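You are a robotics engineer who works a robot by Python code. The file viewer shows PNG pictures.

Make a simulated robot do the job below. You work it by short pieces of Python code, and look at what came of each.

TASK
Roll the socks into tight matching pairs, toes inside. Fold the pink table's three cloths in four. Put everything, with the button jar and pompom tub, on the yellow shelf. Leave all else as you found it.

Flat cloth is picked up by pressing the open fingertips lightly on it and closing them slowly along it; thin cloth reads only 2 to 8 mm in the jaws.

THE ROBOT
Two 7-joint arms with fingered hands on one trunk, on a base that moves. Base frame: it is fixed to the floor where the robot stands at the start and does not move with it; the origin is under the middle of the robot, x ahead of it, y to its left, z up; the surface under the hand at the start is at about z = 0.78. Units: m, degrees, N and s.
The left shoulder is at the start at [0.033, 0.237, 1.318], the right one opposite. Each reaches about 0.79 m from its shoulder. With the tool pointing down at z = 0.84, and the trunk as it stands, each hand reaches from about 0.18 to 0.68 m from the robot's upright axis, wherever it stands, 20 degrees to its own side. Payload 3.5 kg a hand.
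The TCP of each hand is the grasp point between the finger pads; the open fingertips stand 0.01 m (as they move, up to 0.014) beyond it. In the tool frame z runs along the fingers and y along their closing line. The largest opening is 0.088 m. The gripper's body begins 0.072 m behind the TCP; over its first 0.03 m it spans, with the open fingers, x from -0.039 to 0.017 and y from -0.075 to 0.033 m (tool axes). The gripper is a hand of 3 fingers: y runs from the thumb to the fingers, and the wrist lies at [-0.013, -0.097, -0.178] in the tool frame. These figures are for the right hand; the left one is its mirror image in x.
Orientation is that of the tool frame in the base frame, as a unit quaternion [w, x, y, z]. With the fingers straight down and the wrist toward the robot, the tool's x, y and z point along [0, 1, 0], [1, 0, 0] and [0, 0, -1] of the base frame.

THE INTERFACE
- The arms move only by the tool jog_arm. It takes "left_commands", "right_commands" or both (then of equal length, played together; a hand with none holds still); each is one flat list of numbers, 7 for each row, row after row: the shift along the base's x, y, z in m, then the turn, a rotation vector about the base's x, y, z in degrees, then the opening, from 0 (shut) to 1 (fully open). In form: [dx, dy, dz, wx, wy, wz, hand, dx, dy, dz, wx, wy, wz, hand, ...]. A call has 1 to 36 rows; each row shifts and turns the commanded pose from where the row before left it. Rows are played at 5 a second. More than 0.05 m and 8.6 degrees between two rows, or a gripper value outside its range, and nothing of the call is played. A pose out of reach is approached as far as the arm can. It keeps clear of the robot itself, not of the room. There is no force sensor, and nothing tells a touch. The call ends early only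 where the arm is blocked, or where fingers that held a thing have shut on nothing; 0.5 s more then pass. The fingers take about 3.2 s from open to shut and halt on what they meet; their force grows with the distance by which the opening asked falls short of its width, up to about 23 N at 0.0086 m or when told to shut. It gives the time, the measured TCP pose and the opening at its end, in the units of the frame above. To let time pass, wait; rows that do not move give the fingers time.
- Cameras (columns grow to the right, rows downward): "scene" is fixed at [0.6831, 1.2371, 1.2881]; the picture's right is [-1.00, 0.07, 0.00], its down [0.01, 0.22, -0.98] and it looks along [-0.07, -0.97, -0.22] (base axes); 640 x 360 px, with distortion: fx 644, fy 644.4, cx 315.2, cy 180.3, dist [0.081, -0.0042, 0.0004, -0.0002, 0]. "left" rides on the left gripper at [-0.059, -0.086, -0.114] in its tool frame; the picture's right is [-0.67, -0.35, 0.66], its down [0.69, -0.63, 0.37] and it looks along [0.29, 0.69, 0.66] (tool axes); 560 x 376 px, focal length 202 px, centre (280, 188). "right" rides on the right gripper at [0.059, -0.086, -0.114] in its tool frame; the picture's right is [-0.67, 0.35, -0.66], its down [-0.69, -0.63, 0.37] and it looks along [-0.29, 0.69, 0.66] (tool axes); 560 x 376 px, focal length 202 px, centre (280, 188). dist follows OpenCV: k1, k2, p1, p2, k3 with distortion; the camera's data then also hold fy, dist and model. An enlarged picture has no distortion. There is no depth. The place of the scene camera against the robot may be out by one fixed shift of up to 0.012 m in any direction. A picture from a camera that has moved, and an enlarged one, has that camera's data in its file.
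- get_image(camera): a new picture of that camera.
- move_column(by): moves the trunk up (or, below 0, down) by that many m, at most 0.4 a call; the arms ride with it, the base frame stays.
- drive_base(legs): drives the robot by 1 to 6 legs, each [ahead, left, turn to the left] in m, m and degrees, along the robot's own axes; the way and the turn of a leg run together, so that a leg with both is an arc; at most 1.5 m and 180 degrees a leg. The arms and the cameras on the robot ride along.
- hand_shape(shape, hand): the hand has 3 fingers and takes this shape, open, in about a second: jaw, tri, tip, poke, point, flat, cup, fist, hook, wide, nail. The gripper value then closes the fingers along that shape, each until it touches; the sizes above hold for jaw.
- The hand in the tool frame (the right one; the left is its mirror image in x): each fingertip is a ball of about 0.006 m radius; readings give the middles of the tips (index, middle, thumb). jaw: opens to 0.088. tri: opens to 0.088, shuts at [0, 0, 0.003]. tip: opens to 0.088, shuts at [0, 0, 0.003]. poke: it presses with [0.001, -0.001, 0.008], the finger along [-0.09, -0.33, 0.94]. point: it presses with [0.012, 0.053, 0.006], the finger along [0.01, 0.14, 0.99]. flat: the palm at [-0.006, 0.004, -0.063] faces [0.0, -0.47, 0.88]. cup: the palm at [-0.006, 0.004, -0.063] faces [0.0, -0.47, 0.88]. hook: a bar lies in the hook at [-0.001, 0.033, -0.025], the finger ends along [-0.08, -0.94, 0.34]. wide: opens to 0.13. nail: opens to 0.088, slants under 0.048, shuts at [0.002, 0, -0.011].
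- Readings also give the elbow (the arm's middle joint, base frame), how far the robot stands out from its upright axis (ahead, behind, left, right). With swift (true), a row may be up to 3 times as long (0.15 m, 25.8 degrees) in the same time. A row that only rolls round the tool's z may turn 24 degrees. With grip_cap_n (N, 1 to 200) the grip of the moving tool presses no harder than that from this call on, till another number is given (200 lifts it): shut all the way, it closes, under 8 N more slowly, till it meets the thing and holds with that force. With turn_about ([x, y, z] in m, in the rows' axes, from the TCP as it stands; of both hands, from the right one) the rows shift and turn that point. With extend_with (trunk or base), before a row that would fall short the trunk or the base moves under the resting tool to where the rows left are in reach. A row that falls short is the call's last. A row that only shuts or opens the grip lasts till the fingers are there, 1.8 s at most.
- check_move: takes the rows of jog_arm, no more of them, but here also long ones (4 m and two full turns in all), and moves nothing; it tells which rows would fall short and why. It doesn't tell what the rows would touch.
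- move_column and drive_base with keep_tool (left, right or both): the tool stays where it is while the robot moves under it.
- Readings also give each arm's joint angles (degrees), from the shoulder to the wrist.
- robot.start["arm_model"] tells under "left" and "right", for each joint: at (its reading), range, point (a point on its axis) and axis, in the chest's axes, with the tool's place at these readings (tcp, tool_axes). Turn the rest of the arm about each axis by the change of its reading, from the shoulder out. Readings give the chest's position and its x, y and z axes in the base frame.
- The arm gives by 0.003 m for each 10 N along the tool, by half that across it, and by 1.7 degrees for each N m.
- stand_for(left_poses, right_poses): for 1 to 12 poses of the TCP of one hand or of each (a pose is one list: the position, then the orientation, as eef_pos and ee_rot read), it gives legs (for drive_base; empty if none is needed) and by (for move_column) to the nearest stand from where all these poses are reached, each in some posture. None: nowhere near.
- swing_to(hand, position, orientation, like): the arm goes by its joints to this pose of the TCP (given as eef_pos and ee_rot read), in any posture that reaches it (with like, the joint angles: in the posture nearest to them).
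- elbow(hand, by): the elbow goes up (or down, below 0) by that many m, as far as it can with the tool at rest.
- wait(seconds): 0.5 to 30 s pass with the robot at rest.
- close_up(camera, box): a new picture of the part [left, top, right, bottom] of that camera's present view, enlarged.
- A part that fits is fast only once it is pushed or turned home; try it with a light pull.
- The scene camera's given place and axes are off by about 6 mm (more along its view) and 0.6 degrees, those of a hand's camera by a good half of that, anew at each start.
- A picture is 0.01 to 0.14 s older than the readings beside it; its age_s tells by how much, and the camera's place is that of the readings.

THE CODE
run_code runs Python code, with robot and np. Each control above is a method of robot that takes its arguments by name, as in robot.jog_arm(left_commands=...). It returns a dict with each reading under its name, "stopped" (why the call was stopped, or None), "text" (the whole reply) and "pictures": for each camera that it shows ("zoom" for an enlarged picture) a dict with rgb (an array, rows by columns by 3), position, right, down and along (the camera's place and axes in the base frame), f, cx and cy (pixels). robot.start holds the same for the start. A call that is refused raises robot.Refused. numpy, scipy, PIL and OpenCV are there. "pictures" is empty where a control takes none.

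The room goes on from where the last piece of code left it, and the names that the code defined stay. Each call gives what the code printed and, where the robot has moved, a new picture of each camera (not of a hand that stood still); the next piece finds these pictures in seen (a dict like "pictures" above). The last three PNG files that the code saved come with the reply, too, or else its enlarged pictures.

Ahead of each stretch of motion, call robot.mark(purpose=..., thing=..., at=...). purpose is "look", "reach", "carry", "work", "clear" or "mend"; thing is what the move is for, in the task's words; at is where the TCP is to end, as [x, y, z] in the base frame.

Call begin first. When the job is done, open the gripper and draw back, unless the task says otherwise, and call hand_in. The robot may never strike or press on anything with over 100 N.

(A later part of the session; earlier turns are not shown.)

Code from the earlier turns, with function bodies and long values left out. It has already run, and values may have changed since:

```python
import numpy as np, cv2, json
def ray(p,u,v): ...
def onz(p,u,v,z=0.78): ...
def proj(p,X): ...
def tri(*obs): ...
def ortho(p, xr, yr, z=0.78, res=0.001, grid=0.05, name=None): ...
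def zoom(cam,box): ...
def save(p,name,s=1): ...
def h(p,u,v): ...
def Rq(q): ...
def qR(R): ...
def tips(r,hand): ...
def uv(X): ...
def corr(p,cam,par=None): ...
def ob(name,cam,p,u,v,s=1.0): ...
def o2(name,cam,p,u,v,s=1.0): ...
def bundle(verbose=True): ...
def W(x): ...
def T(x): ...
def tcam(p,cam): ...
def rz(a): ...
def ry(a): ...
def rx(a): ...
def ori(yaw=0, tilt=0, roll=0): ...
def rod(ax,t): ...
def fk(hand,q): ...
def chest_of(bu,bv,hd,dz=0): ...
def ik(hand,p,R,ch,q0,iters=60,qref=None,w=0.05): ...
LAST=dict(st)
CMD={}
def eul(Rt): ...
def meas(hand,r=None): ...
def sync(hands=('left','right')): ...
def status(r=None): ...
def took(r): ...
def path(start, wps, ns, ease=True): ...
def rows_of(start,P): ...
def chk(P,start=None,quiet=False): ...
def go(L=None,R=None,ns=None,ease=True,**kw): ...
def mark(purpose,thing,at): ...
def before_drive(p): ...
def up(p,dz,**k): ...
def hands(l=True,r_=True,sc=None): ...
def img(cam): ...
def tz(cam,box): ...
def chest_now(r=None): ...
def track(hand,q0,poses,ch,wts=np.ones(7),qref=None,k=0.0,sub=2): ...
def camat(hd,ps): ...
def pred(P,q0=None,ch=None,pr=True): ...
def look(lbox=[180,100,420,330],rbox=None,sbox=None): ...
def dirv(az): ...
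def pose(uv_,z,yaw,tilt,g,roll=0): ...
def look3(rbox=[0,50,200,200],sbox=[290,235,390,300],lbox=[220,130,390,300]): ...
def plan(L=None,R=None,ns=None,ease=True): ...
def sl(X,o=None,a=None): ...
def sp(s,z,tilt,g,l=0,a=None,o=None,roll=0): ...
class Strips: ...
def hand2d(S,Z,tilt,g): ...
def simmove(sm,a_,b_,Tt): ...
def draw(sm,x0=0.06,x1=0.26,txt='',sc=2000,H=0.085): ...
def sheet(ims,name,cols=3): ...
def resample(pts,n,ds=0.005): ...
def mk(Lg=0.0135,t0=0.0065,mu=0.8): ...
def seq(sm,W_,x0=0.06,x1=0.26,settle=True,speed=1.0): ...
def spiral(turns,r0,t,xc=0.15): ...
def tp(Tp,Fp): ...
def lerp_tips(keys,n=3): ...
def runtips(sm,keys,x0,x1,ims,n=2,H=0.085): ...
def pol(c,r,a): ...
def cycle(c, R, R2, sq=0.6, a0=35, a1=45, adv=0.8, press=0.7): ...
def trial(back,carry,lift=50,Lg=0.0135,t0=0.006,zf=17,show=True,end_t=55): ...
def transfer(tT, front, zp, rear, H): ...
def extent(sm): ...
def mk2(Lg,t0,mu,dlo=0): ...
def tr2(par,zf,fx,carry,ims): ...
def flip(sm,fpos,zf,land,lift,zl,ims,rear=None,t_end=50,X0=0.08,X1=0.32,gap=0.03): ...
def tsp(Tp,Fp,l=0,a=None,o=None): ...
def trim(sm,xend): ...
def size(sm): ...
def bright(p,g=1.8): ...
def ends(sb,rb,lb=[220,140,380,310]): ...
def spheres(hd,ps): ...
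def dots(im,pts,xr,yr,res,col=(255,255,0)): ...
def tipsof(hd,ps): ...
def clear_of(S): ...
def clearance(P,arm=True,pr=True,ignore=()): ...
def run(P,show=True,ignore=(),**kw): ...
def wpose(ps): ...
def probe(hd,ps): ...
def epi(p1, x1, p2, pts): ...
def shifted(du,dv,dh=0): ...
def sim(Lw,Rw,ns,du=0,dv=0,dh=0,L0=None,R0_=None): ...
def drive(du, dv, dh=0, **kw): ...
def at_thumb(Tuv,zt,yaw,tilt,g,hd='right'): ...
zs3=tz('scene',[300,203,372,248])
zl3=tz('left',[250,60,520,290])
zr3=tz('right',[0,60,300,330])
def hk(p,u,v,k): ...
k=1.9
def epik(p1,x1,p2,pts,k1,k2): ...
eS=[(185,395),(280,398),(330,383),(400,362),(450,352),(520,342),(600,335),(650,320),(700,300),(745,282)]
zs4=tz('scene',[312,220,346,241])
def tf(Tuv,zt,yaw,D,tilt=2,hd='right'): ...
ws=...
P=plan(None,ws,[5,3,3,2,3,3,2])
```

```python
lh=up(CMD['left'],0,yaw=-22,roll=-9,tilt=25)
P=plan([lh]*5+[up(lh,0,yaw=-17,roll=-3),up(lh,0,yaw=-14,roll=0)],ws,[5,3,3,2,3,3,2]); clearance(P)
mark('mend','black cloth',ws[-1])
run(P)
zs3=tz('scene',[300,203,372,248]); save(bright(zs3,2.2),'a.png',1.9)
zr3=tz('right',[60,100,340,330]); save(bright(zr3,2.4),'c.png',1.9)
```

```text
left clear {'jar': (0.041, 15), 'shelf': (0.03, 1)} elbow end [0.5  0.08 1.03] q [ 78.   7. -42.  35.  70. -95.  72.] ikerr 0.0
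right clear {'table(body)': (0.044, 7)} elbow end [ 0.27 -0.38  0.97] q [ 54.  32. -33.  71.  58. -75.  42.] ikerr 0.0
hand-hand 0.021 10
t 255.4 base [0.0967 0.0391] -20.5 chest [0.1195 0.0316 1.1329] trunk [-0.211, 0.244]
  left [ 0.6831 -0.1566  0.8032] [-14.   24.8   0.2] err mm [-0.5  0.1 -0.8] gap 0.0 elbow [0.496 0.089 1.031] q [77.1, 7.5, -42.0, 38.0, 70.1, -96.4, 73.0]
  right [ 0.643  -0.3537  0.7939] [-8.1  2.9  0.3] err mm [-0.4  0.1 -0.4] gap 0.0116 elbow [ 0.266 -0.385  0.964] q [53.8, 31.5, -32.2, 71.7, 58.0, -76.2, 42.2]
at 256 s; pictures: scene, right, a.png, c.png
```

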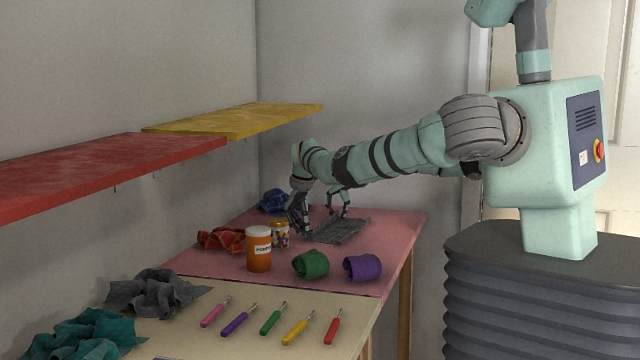

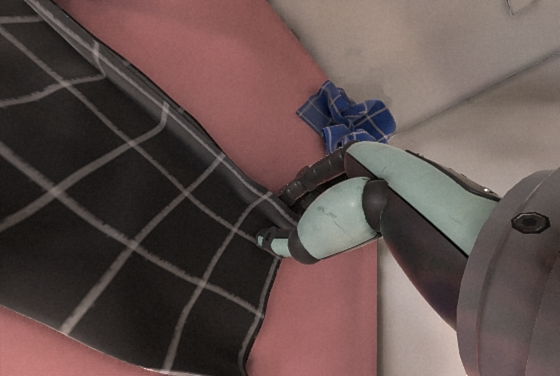

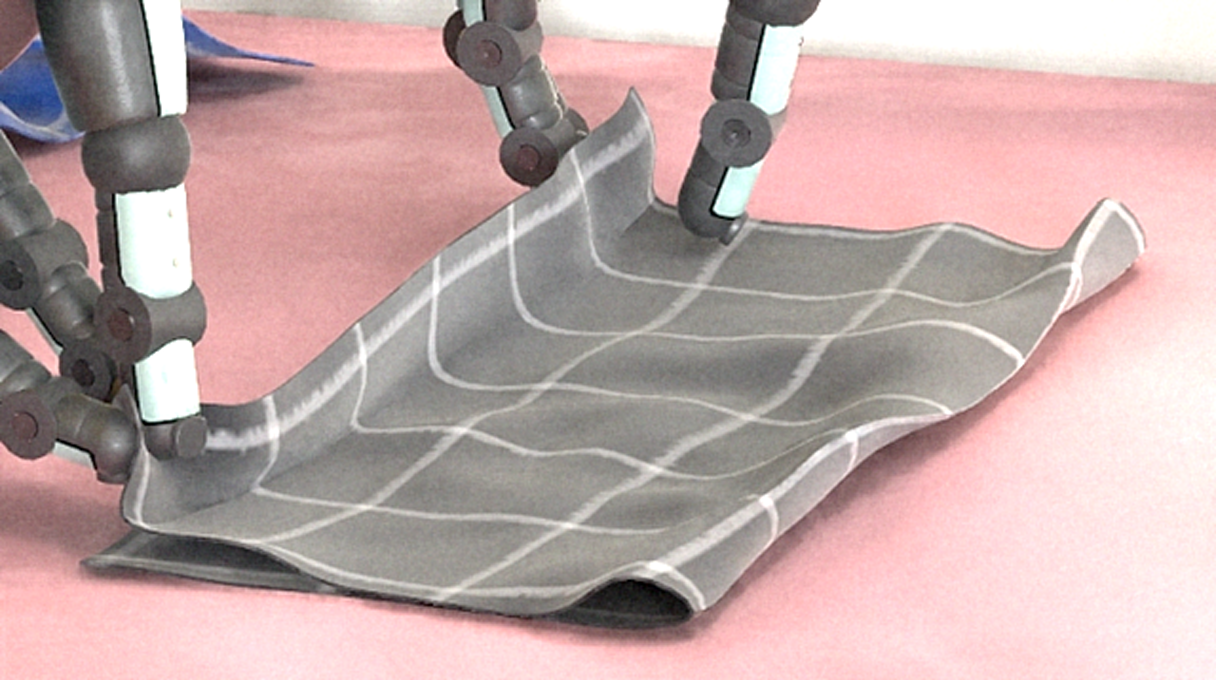

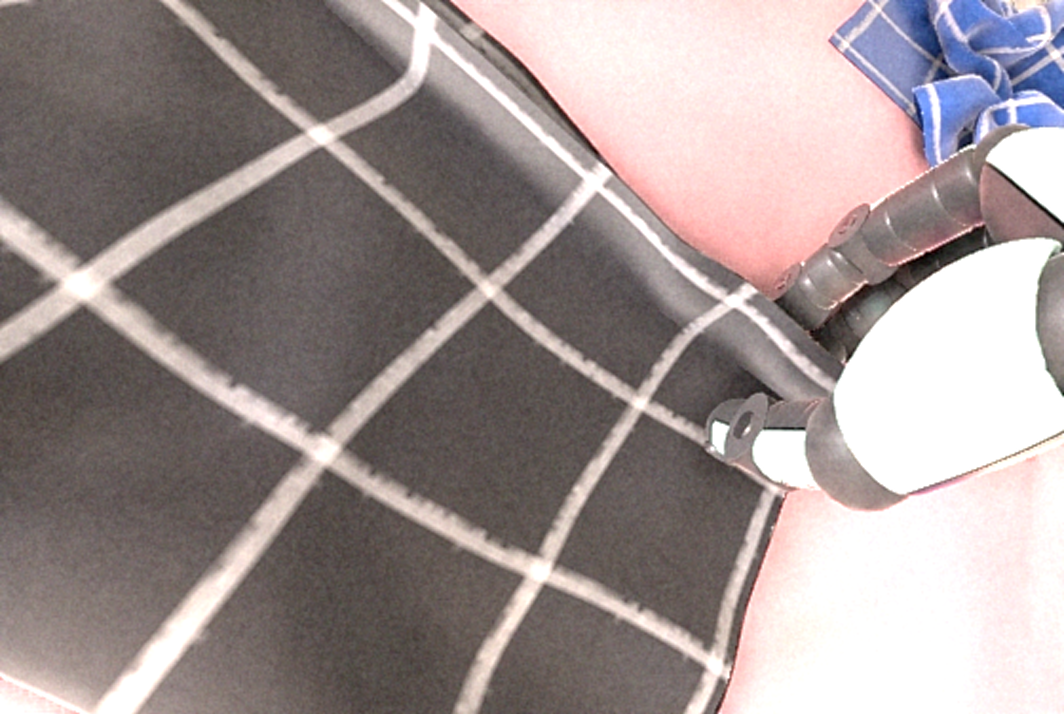

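```python
L1=pose((0.697,-0.160),0.803,-14,8,0.42); R1=pose((0.659,-0.356),0.797,-8,2,0.42)
L2=pose((0.695,-0.165),0.835,-22,0,0.45); R2=pose((0.668,-0.365),0.83,-10,0,0.42)
L3=pose((0.645,-0.20),0.865,-55,-2,0.45); R3=pose((0.675,-0.42),0.87,-18,-4,0.4)
P=plan([L1,L2,L3],[R1,R2,R3],[5,2,6]); clearance(P)
mark('clear','black cloth',L3)
run(P)
pR=img('right'); pL=img('left')
save(bright(pL,2),'a.png',1.8)
a=ortho(pR,(0.50,0.74),(-0.42,-0.08),z=0.785,res=0.0004,grid=0.05); save(bright(a,2.2),'b.png',1.2)
zs=tz('scene',[290,195,390,260]); save(bright(zs,2),'c.png',1.8)
```

```text
left clear {'shelf': (0.038, 0)} elbow end [0.52 0.17 1.01] q [ 70.  22. -52.  78.  64. -75.  49.] ikerr 0.0
right clear {} elbow end [ 0.28 -0.4   1.  ] q [ 60.  35. -28.  67.  55. -76.  46.] ikerr 0.0
hand-hand 0.039 4
t 259.3 base [0.0967 0.0391] -20.5 chest [0.1196 0.0317 1.1327] trunk [-0.211, 0.244]
  left [ 0.6449 -0.2004  0.8643] [-54.9  -2.3   0. ] err mm [-0.1 -0.4 -0.7] gap 0.0392 elbow [0.521 0.171 1.012] q [70.1, 22.9, -52.6, 79.0, 63.7, -74.7, 49.9]
  right [ 0.6746 -0.4202  0.8699] [-18.1  -4.    0.4] err mm [-0.4 -0.2 -0.1] gap 0.0351 elbow [ 0.279 -0.4    0.999] q [59.8, 35.0, -27.4, 68.0, 55.6, -76.5, 46.6]
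at 259 s; pictures: scene, right, left, a.png, b.png, c.png
```

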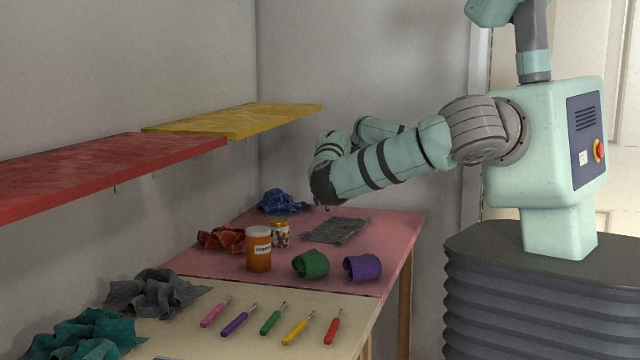

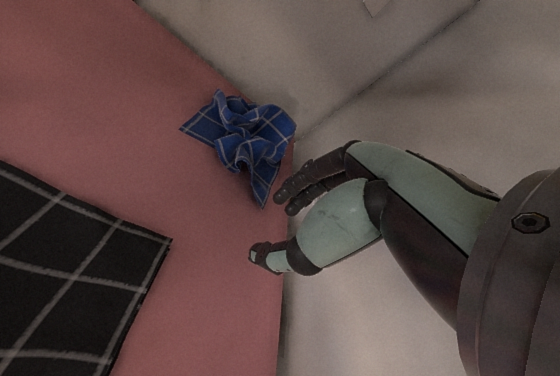

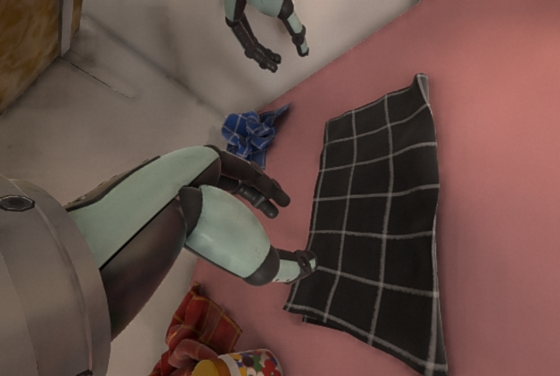

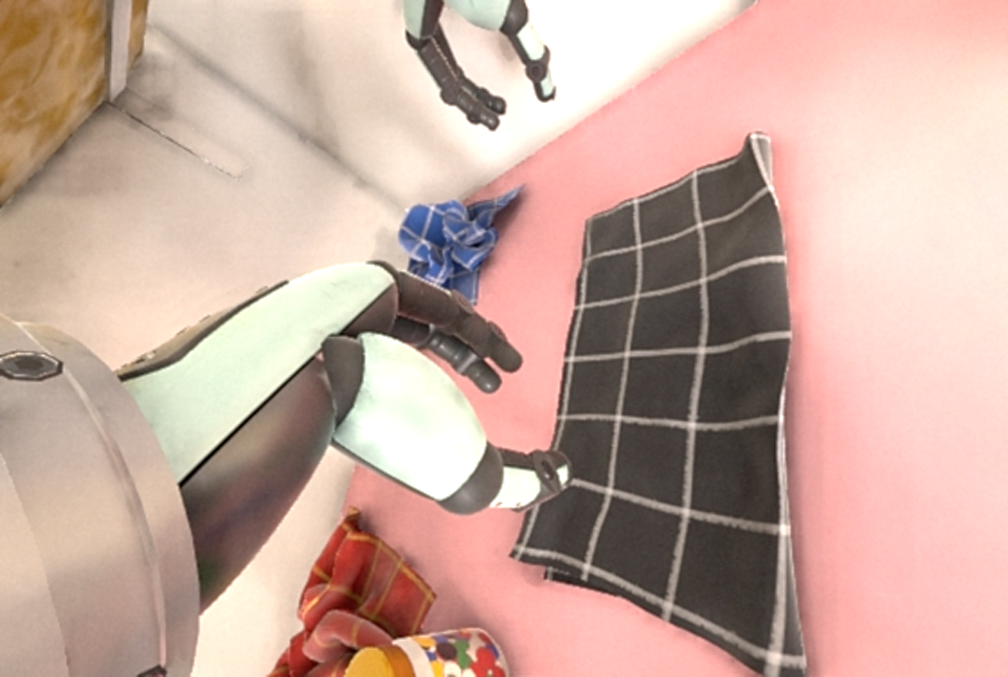

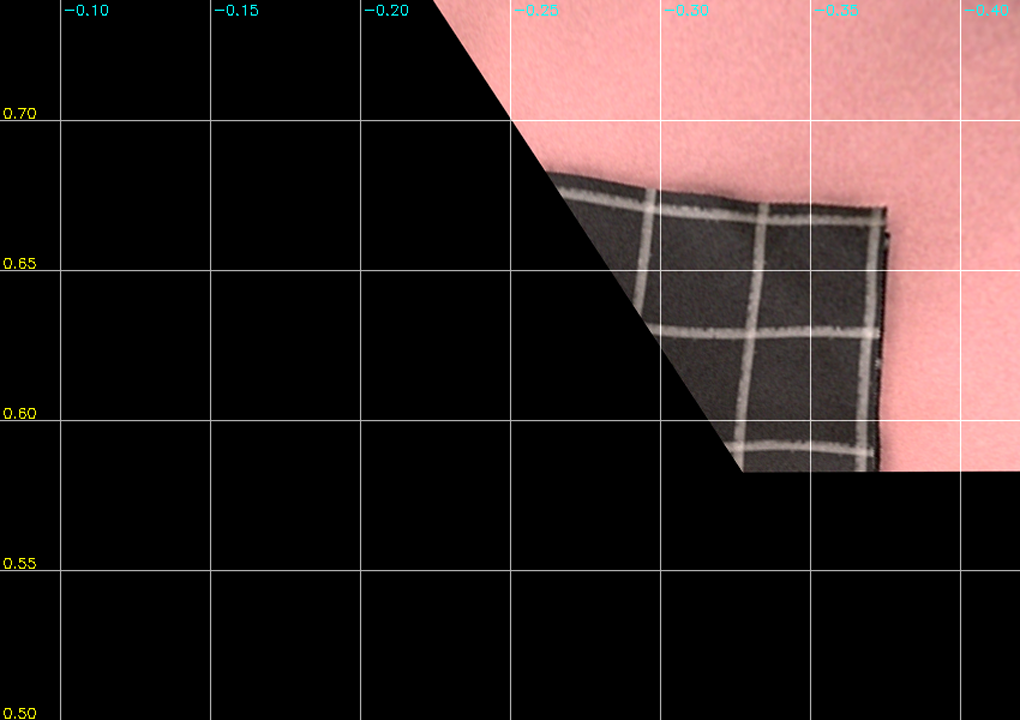

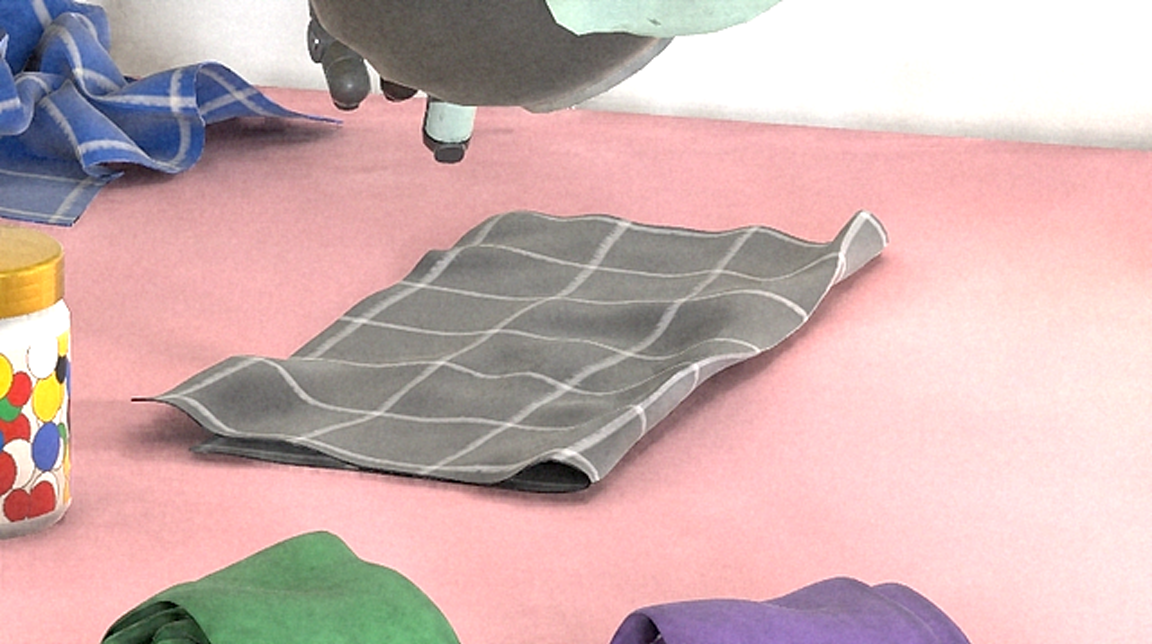

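```python
a=ortho(pL,(0.52,0.74),(-0.42,-0.08),z=0.787,res=0.0004,grid=0.02); save(bright(a,2.2),'a.png',1.3)
```

```text
at 259 s; pictures: a.png
```

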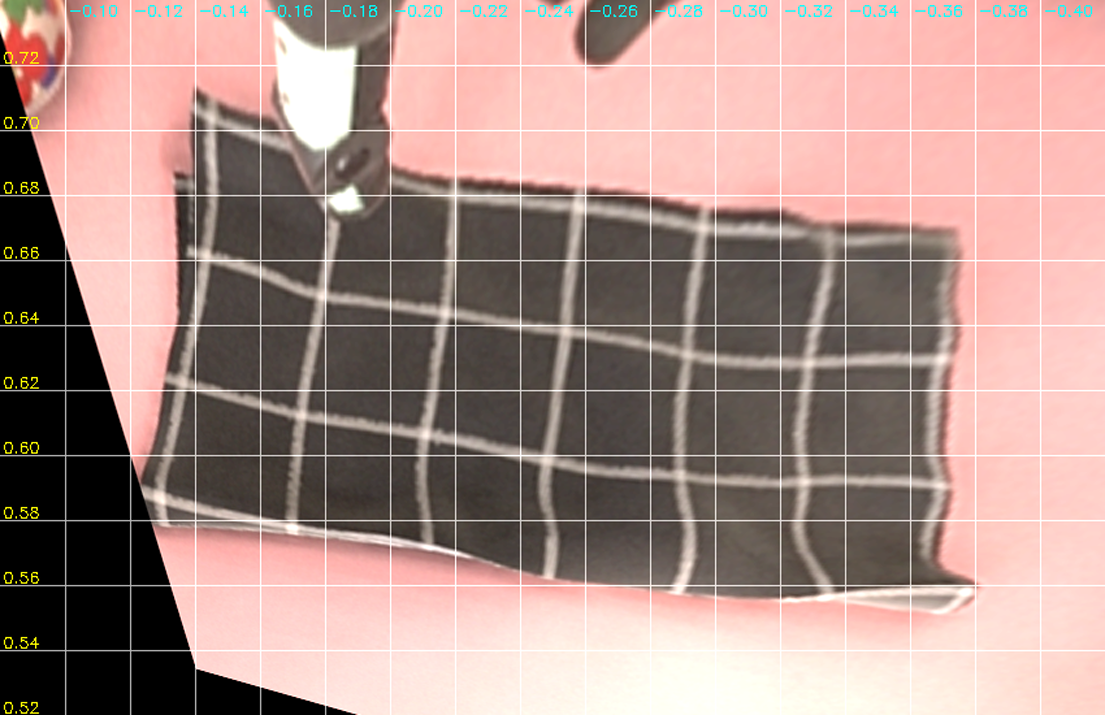

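```python
gl=pose((0.622,-0.2515),0.7897,-96,-1.5,0.58)
P=plan([up(gl,0.035,v=-0.243,yaw=-90),gl],None,[5,3]); clearance(P); print(chk(P,quiet=True))
mark('reach','black cloth',gl)
run(P,grip_cap_n=9)
cl=up(gl,-0.0008,g=0,tilt=-3)
mark('work','black cloth',up(cl,0.14))
run(plan([cl,cl],None,[13,2],ease=False),show=False)
print(LAST['left_fingertips'],LAST['left_finger_gap'])
save(bright(img('left'),2),'a.png',1.6)
save(bright(img('right'),2),'b.png',1.6)
zs=tz('scene',[290,195,390,260]); save(bright(zs,2),'c.png',1.6)
```

```text
left clear {'table(body)': (0.038, 8)} elbow end [0.49 0.08 1.01] q [ 74.   5. -48.  37.  95. -63. -28.] ikerr 0.0
every row is in reach
t 261.6 base [0.0967 0.0391] -20.5 chest [0.1186 0.0318 1.1329] trunk [-0.211, 0.244]
  left [ 0.6224 -0.2523  0.7907] [-95.9  -1.4  -0.1] err mm [ 0.4 -0.8  1. ] gap 0.0491 elbow [0.484 0.084 1.013] q [74.1, 5.3, -47.0, 38.2, 94.2, -64.4, -27.4]
  right [ 0.6746 -0.4203  0.8703] [-18.1  -4.    0.4] err mm [-0.4 -0.3  0.3] gap 0.0351 elbow [ 0.28  -0.399  0.999] q [59.9, 34.9, -27.5, 67.7, 55.5, -76.4, 46.4]
[[-0.0054, 0.0093, 0.0016], [0.0101, 0.0094, 0.0018], [0.0003, -0.0041, 0.001]] 0.01
at 265 s; pictures: scene, left, a.png, b.png, c.png
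```

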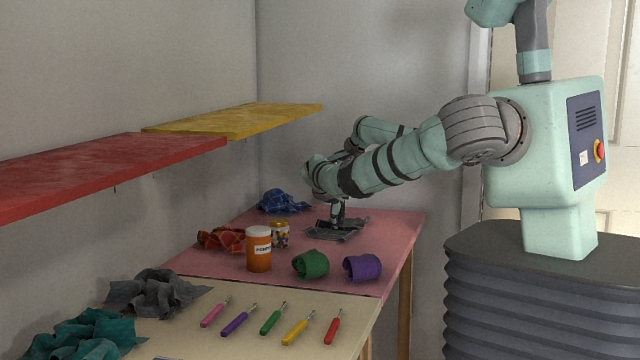

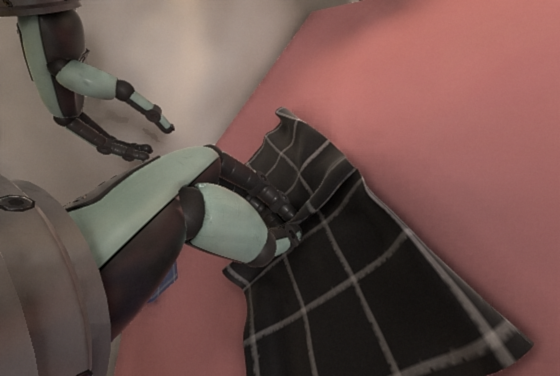

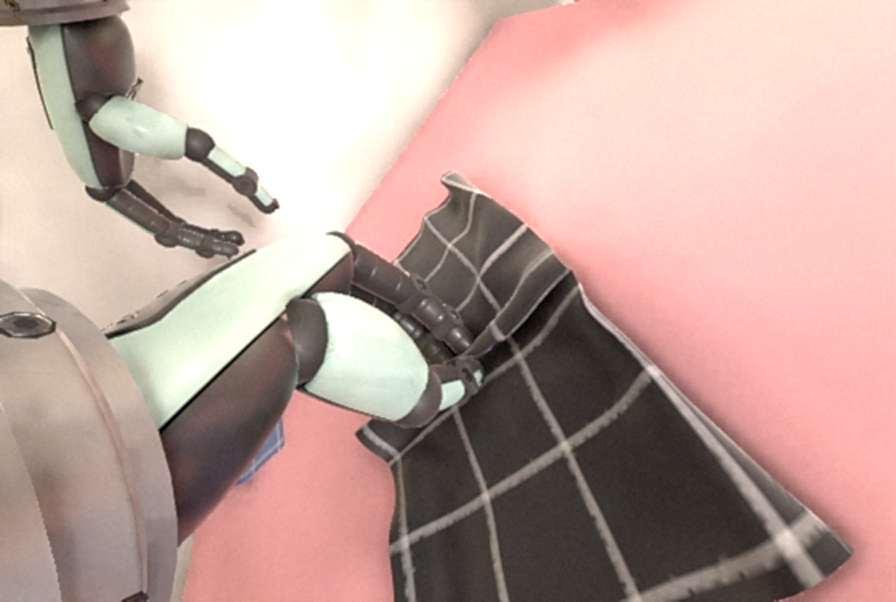

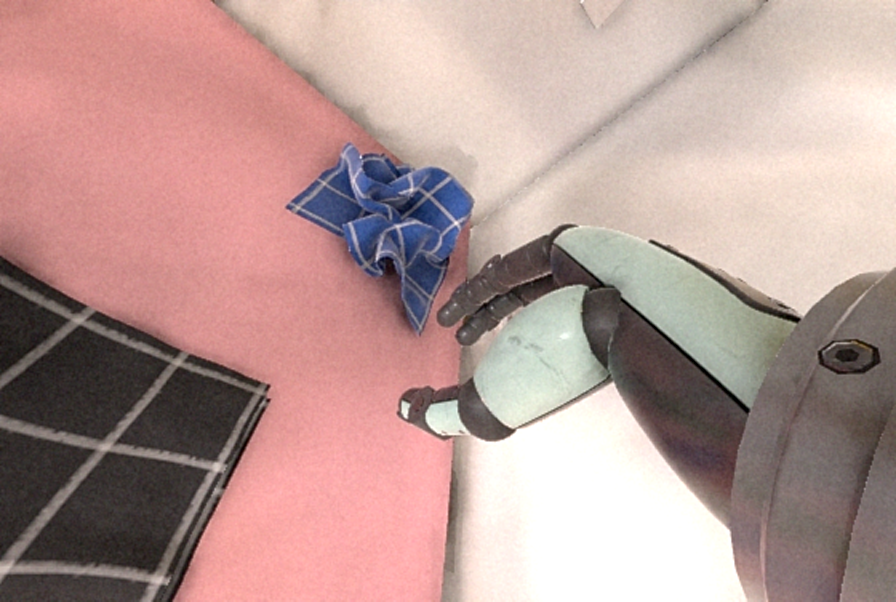

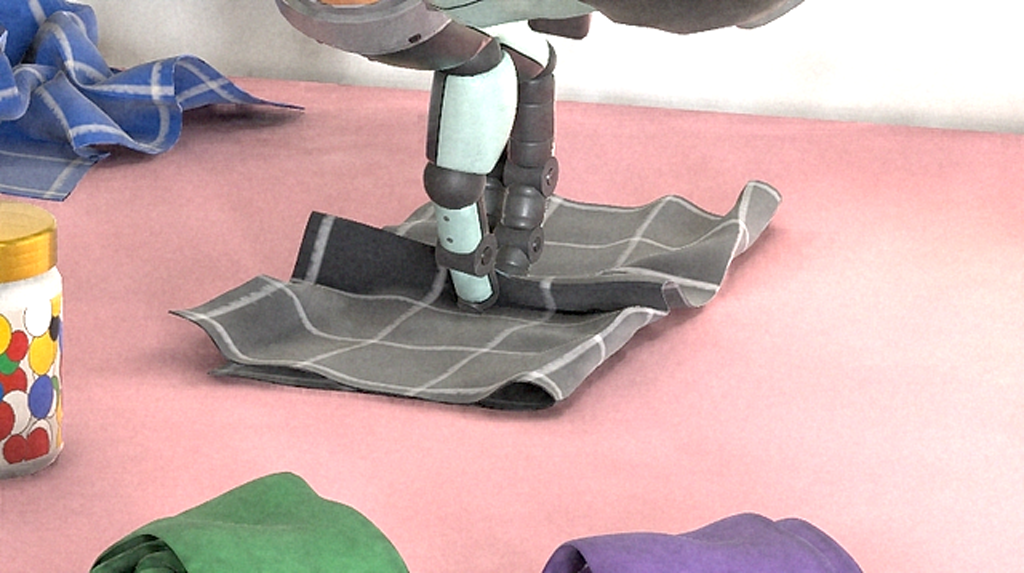

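```python
w1=up(cl,0.05,tilt=-3); w2=up(cl,0.125,u=0.61,v=-0.235,tilt=-3)
P=plan([w1,w2],None,[4,5]); clearance(P)
run(P)
save(bright(img('left'),2),'a.png',1.6)
save(bright(img('right'),2),'b.png',1.6)
zs=tz('scene',[280,160,400,260]); save(bright(zs,2),'c.png',1.8)
```

```text
left clear {'shelf': (0.036, 6), 'table(body)': (0.044, 0)} elbow end [0.52 0.13 1.04] q [ 78.  18. -47.  64.  98. -76.  -4.] ikerr 0.0
hand-hand 0.036 6
t 267.4 base [0.0967 0.0391] -20.5 chest [0.1194 0.0317 1.1336] trunk [-0.211, 0.244]
  left [ 0.6098 -0.2356  0.9135] [-96.2  -3.1   0.2] err mm [-0.2 -0.6 -0.4] gap 0.0097 elbow [0.524 0.135 1.047] q [77.7, 18.7, -47.8, 65.6, 98.5, -75.7, -3.8]
  right [ 0.6754 -0.4203  0.8699] [-18.1  -4.    0.4] err mm [ 0.4 -0.3 -0.1] gap 0.0351 elbow [ 0.28  -0.399  1.   ] q [59.8, 34.9, -27.5, 67.5, 55.5, -76.2, 46.3]
at 268 s; pictures: scene, left, a.png, b.png, c.png
```

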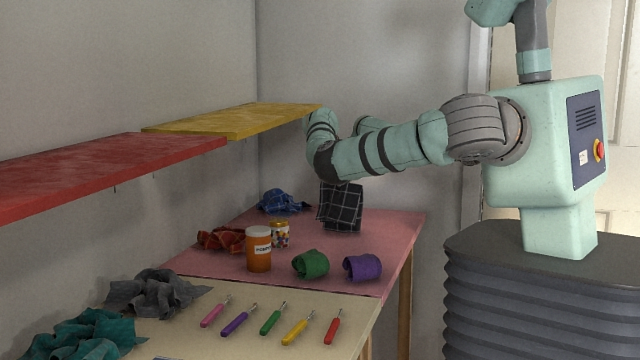

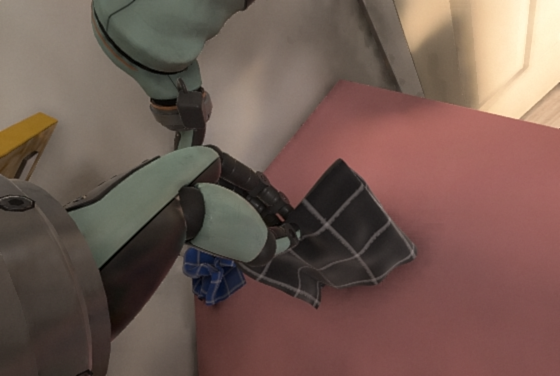

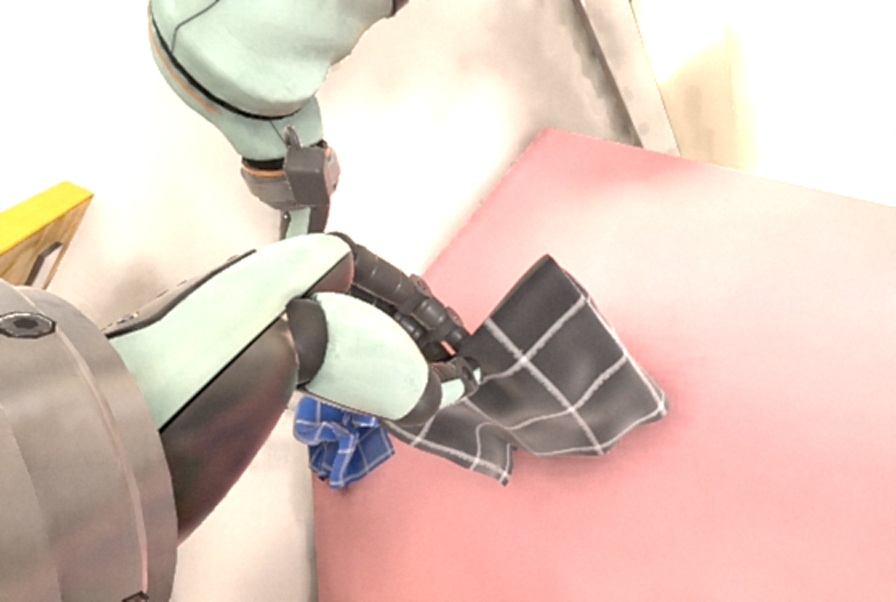

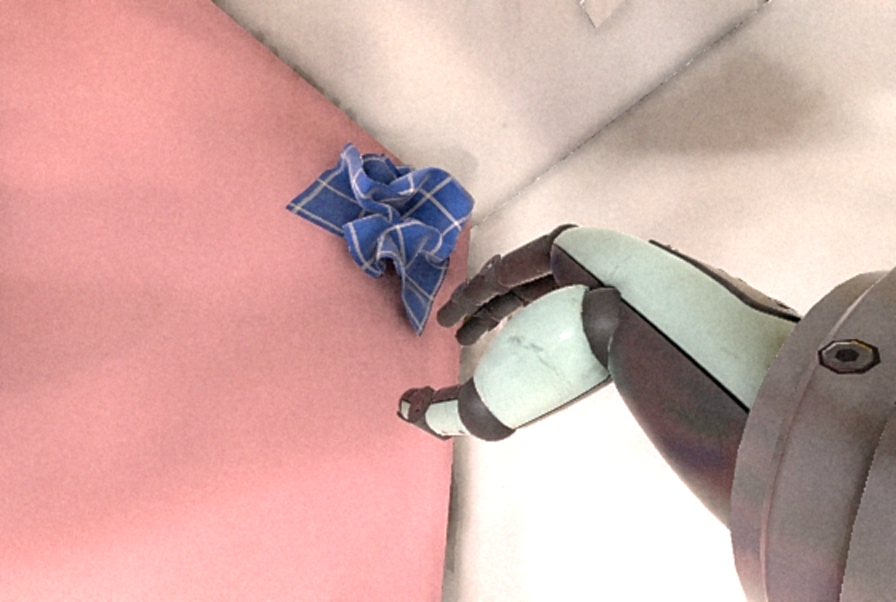

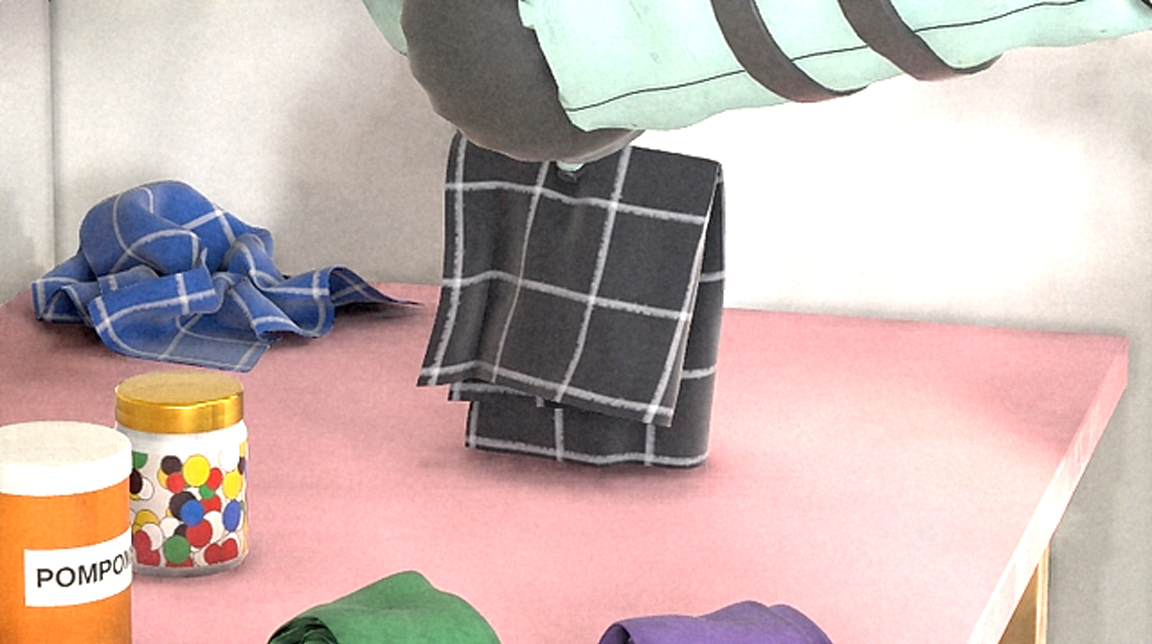

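```python
w1=pose((0.605,-0.215),0.893,-96,-3,0); w2=pose((0.606,-0.190),0.874,-96,4,0); w3=pose((0.604,-0.204),0.850,-96,6,0)
P=plan([w1,w2,w3],None,[2,3,3]); clearance(P)
mark('mend','black cloth',up(w3,-0.06))
run(P)
save(bright(img('left'),2),'a.png',1.6)
zs=tz('scene',[280,175,400,265]); save(bright(zs,2),'c.png',1.8)
```

```text
left clear {'shelf': (0.042, 0)} elbow end [0.52 0.14 1.03] q [ 75.  18. -53.  65.  96. -78.  -2.] ikerr 0.0
t 270.3 base [0.0967 0.0391] -20.5 chest [0.1194 0.0316 1.1336] trunk [-0.211, 0.244]
  left [ 0.604  -0.2044  0.849 ] [-96.1   6.    0.1] err mm [ 0.  -0.4 -1. ] gap 0.0097 elbow [0.519 0.143 1.028] q [74.3, 18.8, -53.1, 65.8, 95.3, -78.2, -1.6]
  right [ 0.6754 -0.4203  0.87  ] [-18.1  -4.    0.4] err mm [ 0.4 -0.3  0. ] gap 0.0351 elbow [ 0.28  -0.399  1.   ] q [59.8, 34.9, -27.5, 67.6, 55.4, -76.2, 46.3]
at 270 s; pictures: scene, left, a.png, c.png
```

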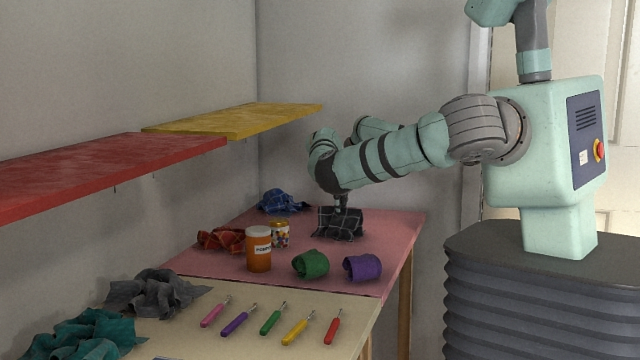

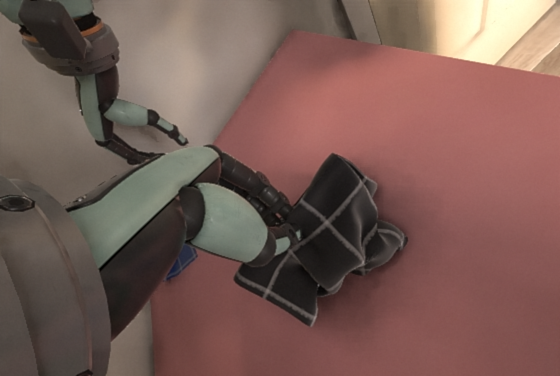

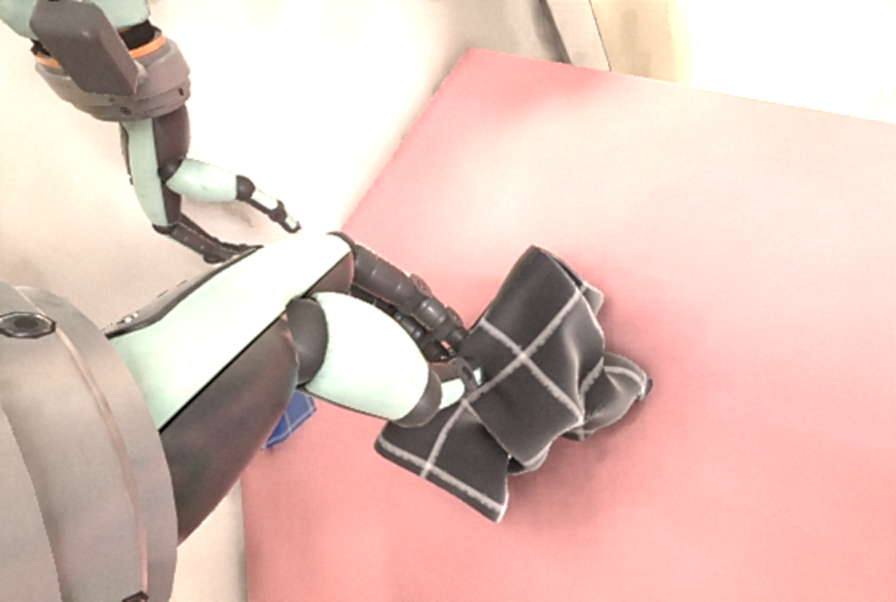

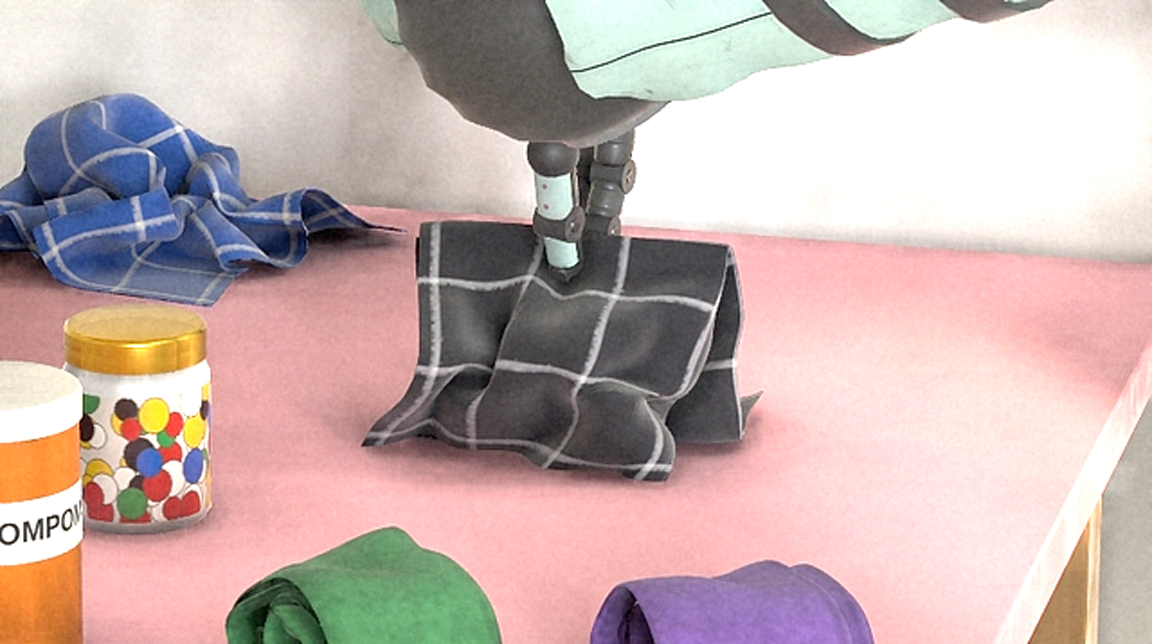

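```python
k=1.8
for n,x in dict(shortFar=(362,445),shortMid=(550,468),shortNear=(668,480),longBend=(740,442),longEndNear=(763,392)).items(): print(n,onz(zs,x[0]/k,x[1]/k,0.785), onz(zs,x[0]/k,x[1]/k,0.795))
pL=img('left'); print('long end near (L cam)',tri((pL,603/1.6,295/1.6),(zs,763/k,392/k)), 'short near',tri((pL,650/1.6,385/1.6),(zs,668/k,480/k)))
zl=tz('left',[280,120,440,300]); save(bright(zl,2.4),'a.png',1.8)
save(bright(img('right'),2.2),'b.png',1.5)
```

```text
shortFar [ 0.6713 -0.164   0.785 ] [ 0.662  -0.1333  0.795 ]
shortMid [ 0.5983 -0.1561  0.785 ] [ 0.5905 -0.1255  0.795 ]
shortNear [ 0.5543 -0.1541  0.785 ] [ 0.5474 -0.1235  0.795 ]
longBend [ 0.5392 -0.2057  0.785 ] [ 0.5326 -0.1741  0.795 ]
longEndNear [ 0.5442 -0.2706  0.785 ] [ 0.5375 -0.2377  0.795 ]
long end near (L cam) (array([ 0.5358, -0.2013,  0.8045]), [0.0058, 0.0058]) short near (array([ 0.5582, -0.1615,  0.7824]), [0.0022, 0.0022])
at 270 s; pictures: a.png, b.png
```

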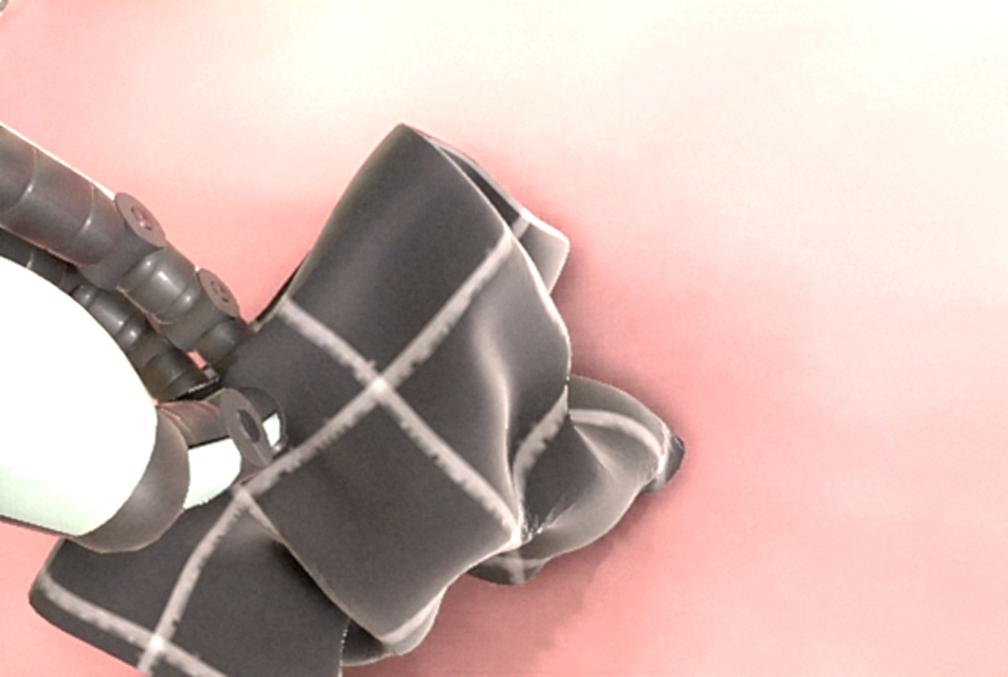

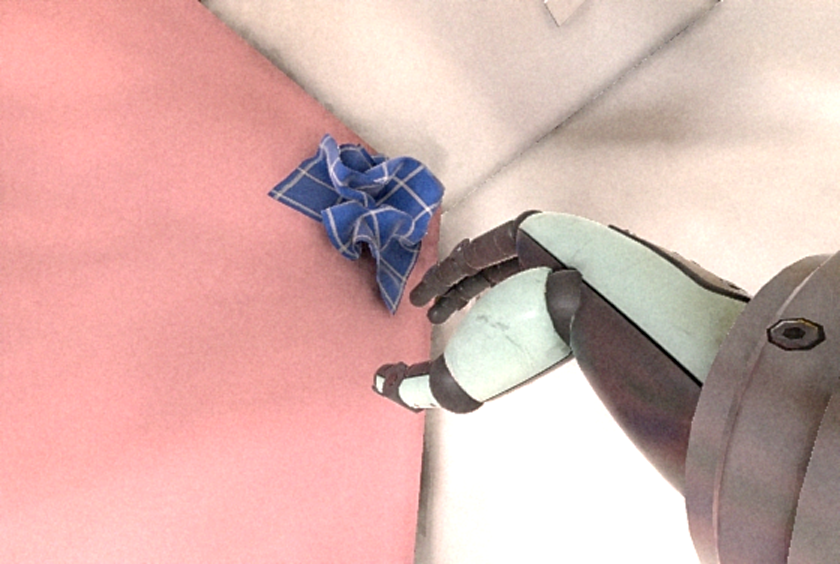

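```python
hr=pose((0.598,-0.285),0.82,-8,-4,0.5,roll=20)
P=plan(None,[pose((0.63,-0.35),0.85,-12,-4,0.45,roll=10),hr],[3,4]); clearance(P); print(chk(P,quiet=True))
run(P)
pR=img('right'); save(bright(pR,2.2),'a.png',1.8)
a=ortho(pR,(0.50,0.70),(-0.36,-0.16),z=0.786,res=0.0003,grid=0.02); save(bright(a,2.2),'b.png',1.1)
```

```text
right clear {} elbow end [ 0.2  -0.4   0.92] q [ 40.  34. -25.  93.  63. -70.  48.] ikerr 0.0
every row is in reach
t 272.3 base [0.0967 0.0391] -20.5 chest [0.119  0.032  1.1337] trunk [-0.211, 0.244]
  left [ 0.6041 -0.2041  0.8492] [-96.    5.9   0.1] err mm [ 0.1 -0.1 -0.8] gap 0.0097 elbow [0.519 0.143 1.028] q [74.3, 18.8, -53.1, 65.8, 95.3, -78.2, -1.7]
  right [ 0.5978 -0.2855  0.82  ] [-8.1 -4.1 20.1] err mm [-0.2 -0.5  0. ] gap 0.0427 elbow [ 0.2   -0.395  0.925] q [39.6, 34.3, -25.3, 93.7, 63.1, -69.9, 48.9]
at 272 s; pictures: scene, right, a.png, b.png
```

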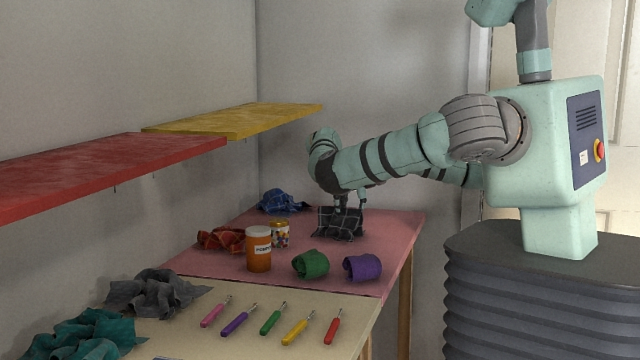

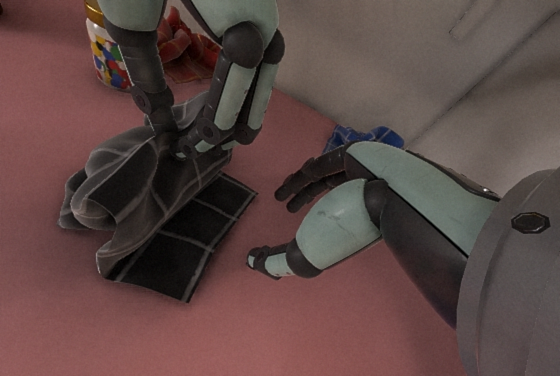

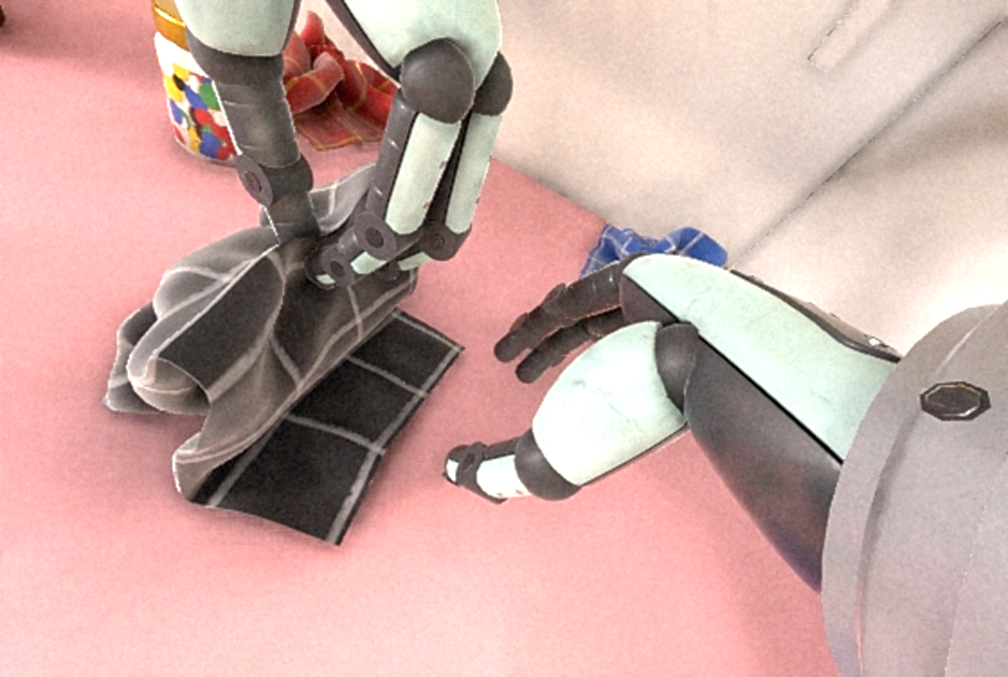

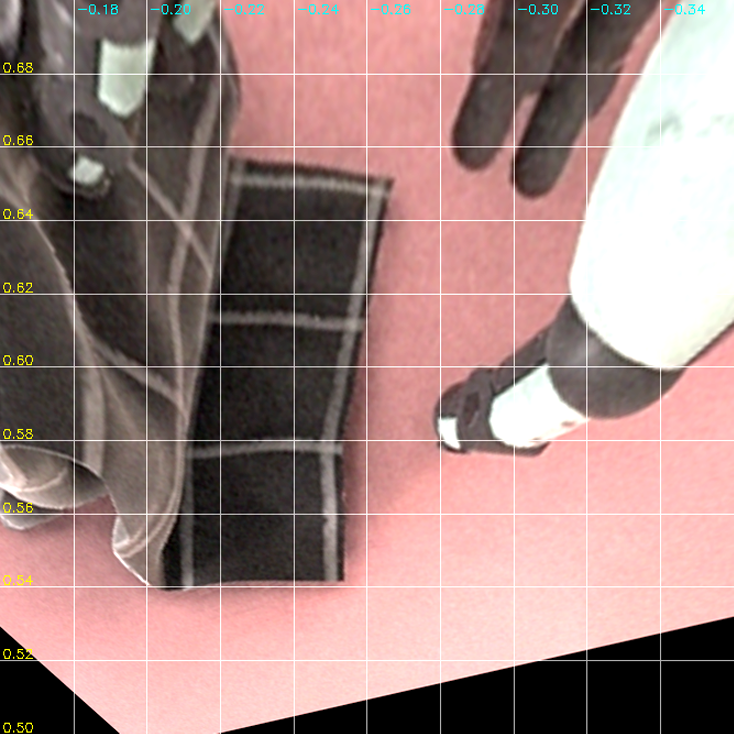

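```python
def thumb_pose(Tuv,zt,yaw,tilt,g,roll=0,hd='right'):
    ps=np.array(pose(Tuv,zt,yaw,tilt,g,roll),float); th=tipsof(hd,ps)[2]; ps[:3]+=np.array([Tuv[0],Tuv[1],zt])-th; return ps
r1=thumb_pose((0.570,-0.2415),0.7875,3,-4,0.5,20); print(tipsof('right',r1))
def sh(p,d): q=np.array(p,float); q[:2]+=dirv(-96)*d; return q
l0=CMD['left']
Lw=[l0,l0,pose((0.603,-0.214),0.845,-96,3,0),pose((0.601,-0.238),0.818,-96,0,0),pose((0.600,-0.248),0.792,-96,-1,0)]
Rw=[up(r1,0.014,v=r1[1]-0.006),r1,sh(r1,0.05),sh(r1,0.095),sh(r1,0.115)]
P=plan(Lw,Rw,[3,2,4,4,3]); clearance(P)
run(P)
pR=img('right'); save(bright(pR,2.2),'a.png',1.6)
save(bright(img('left'),2),'b.png',1.6)
zs=tz('scene',[290,195,390,260]); save(bright(zs,2),'c.png',1.7)
```

```text
[[ 0.6253 -0.2317  0.7929]
 [ 0.6266 -0.2485  0.7867]
 [ 0.57   -0.2415  0.7875]]
left clear {'table(body)': (0.041, 15)} elbow end [0.49 0.1  1.  ] q [ 71.   8. -51.  49.  91. -64. -19.] ikerr 0.0
right clear {'wallR': (0.027, 15), 'table(body)': (0.037, 15)} elbow end [ 0.19 -0.42  0.94] q [ 40.  39. -23.  78.  85. -64.  15.] ikerr 0.0
hand-hand 0.01 3
t 276.0 base [0.0967 0.0391] -20.5 chest [0.1182 0.0322 1.1337] trunk [-0.211, 0.244]
  left [ 0.6002 -0.2484  0.7916] [-96.2  -0.9  -0.2] err mm [ 0.2 -0.4 -0.4] gap 0.0097 elbow [0.488 0.104 1.001] q [71.1, 8.5, -50.3, 49.2, 91.1, -64.7, -18.9]
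  right [ 0.586  -0.3548  0.793 ] [ 2.6 -3.9 20.4] err mm [0.2 0.3 1.7] gap 0.0432 elbow [ 0.192 -0.419  0.944] q [40.5, 40.0, -23.4, 79.0, 85.5, -63.9, 16.8]
at 277 s; pictures: scene, right, left, a.png, b.png, c.png
```

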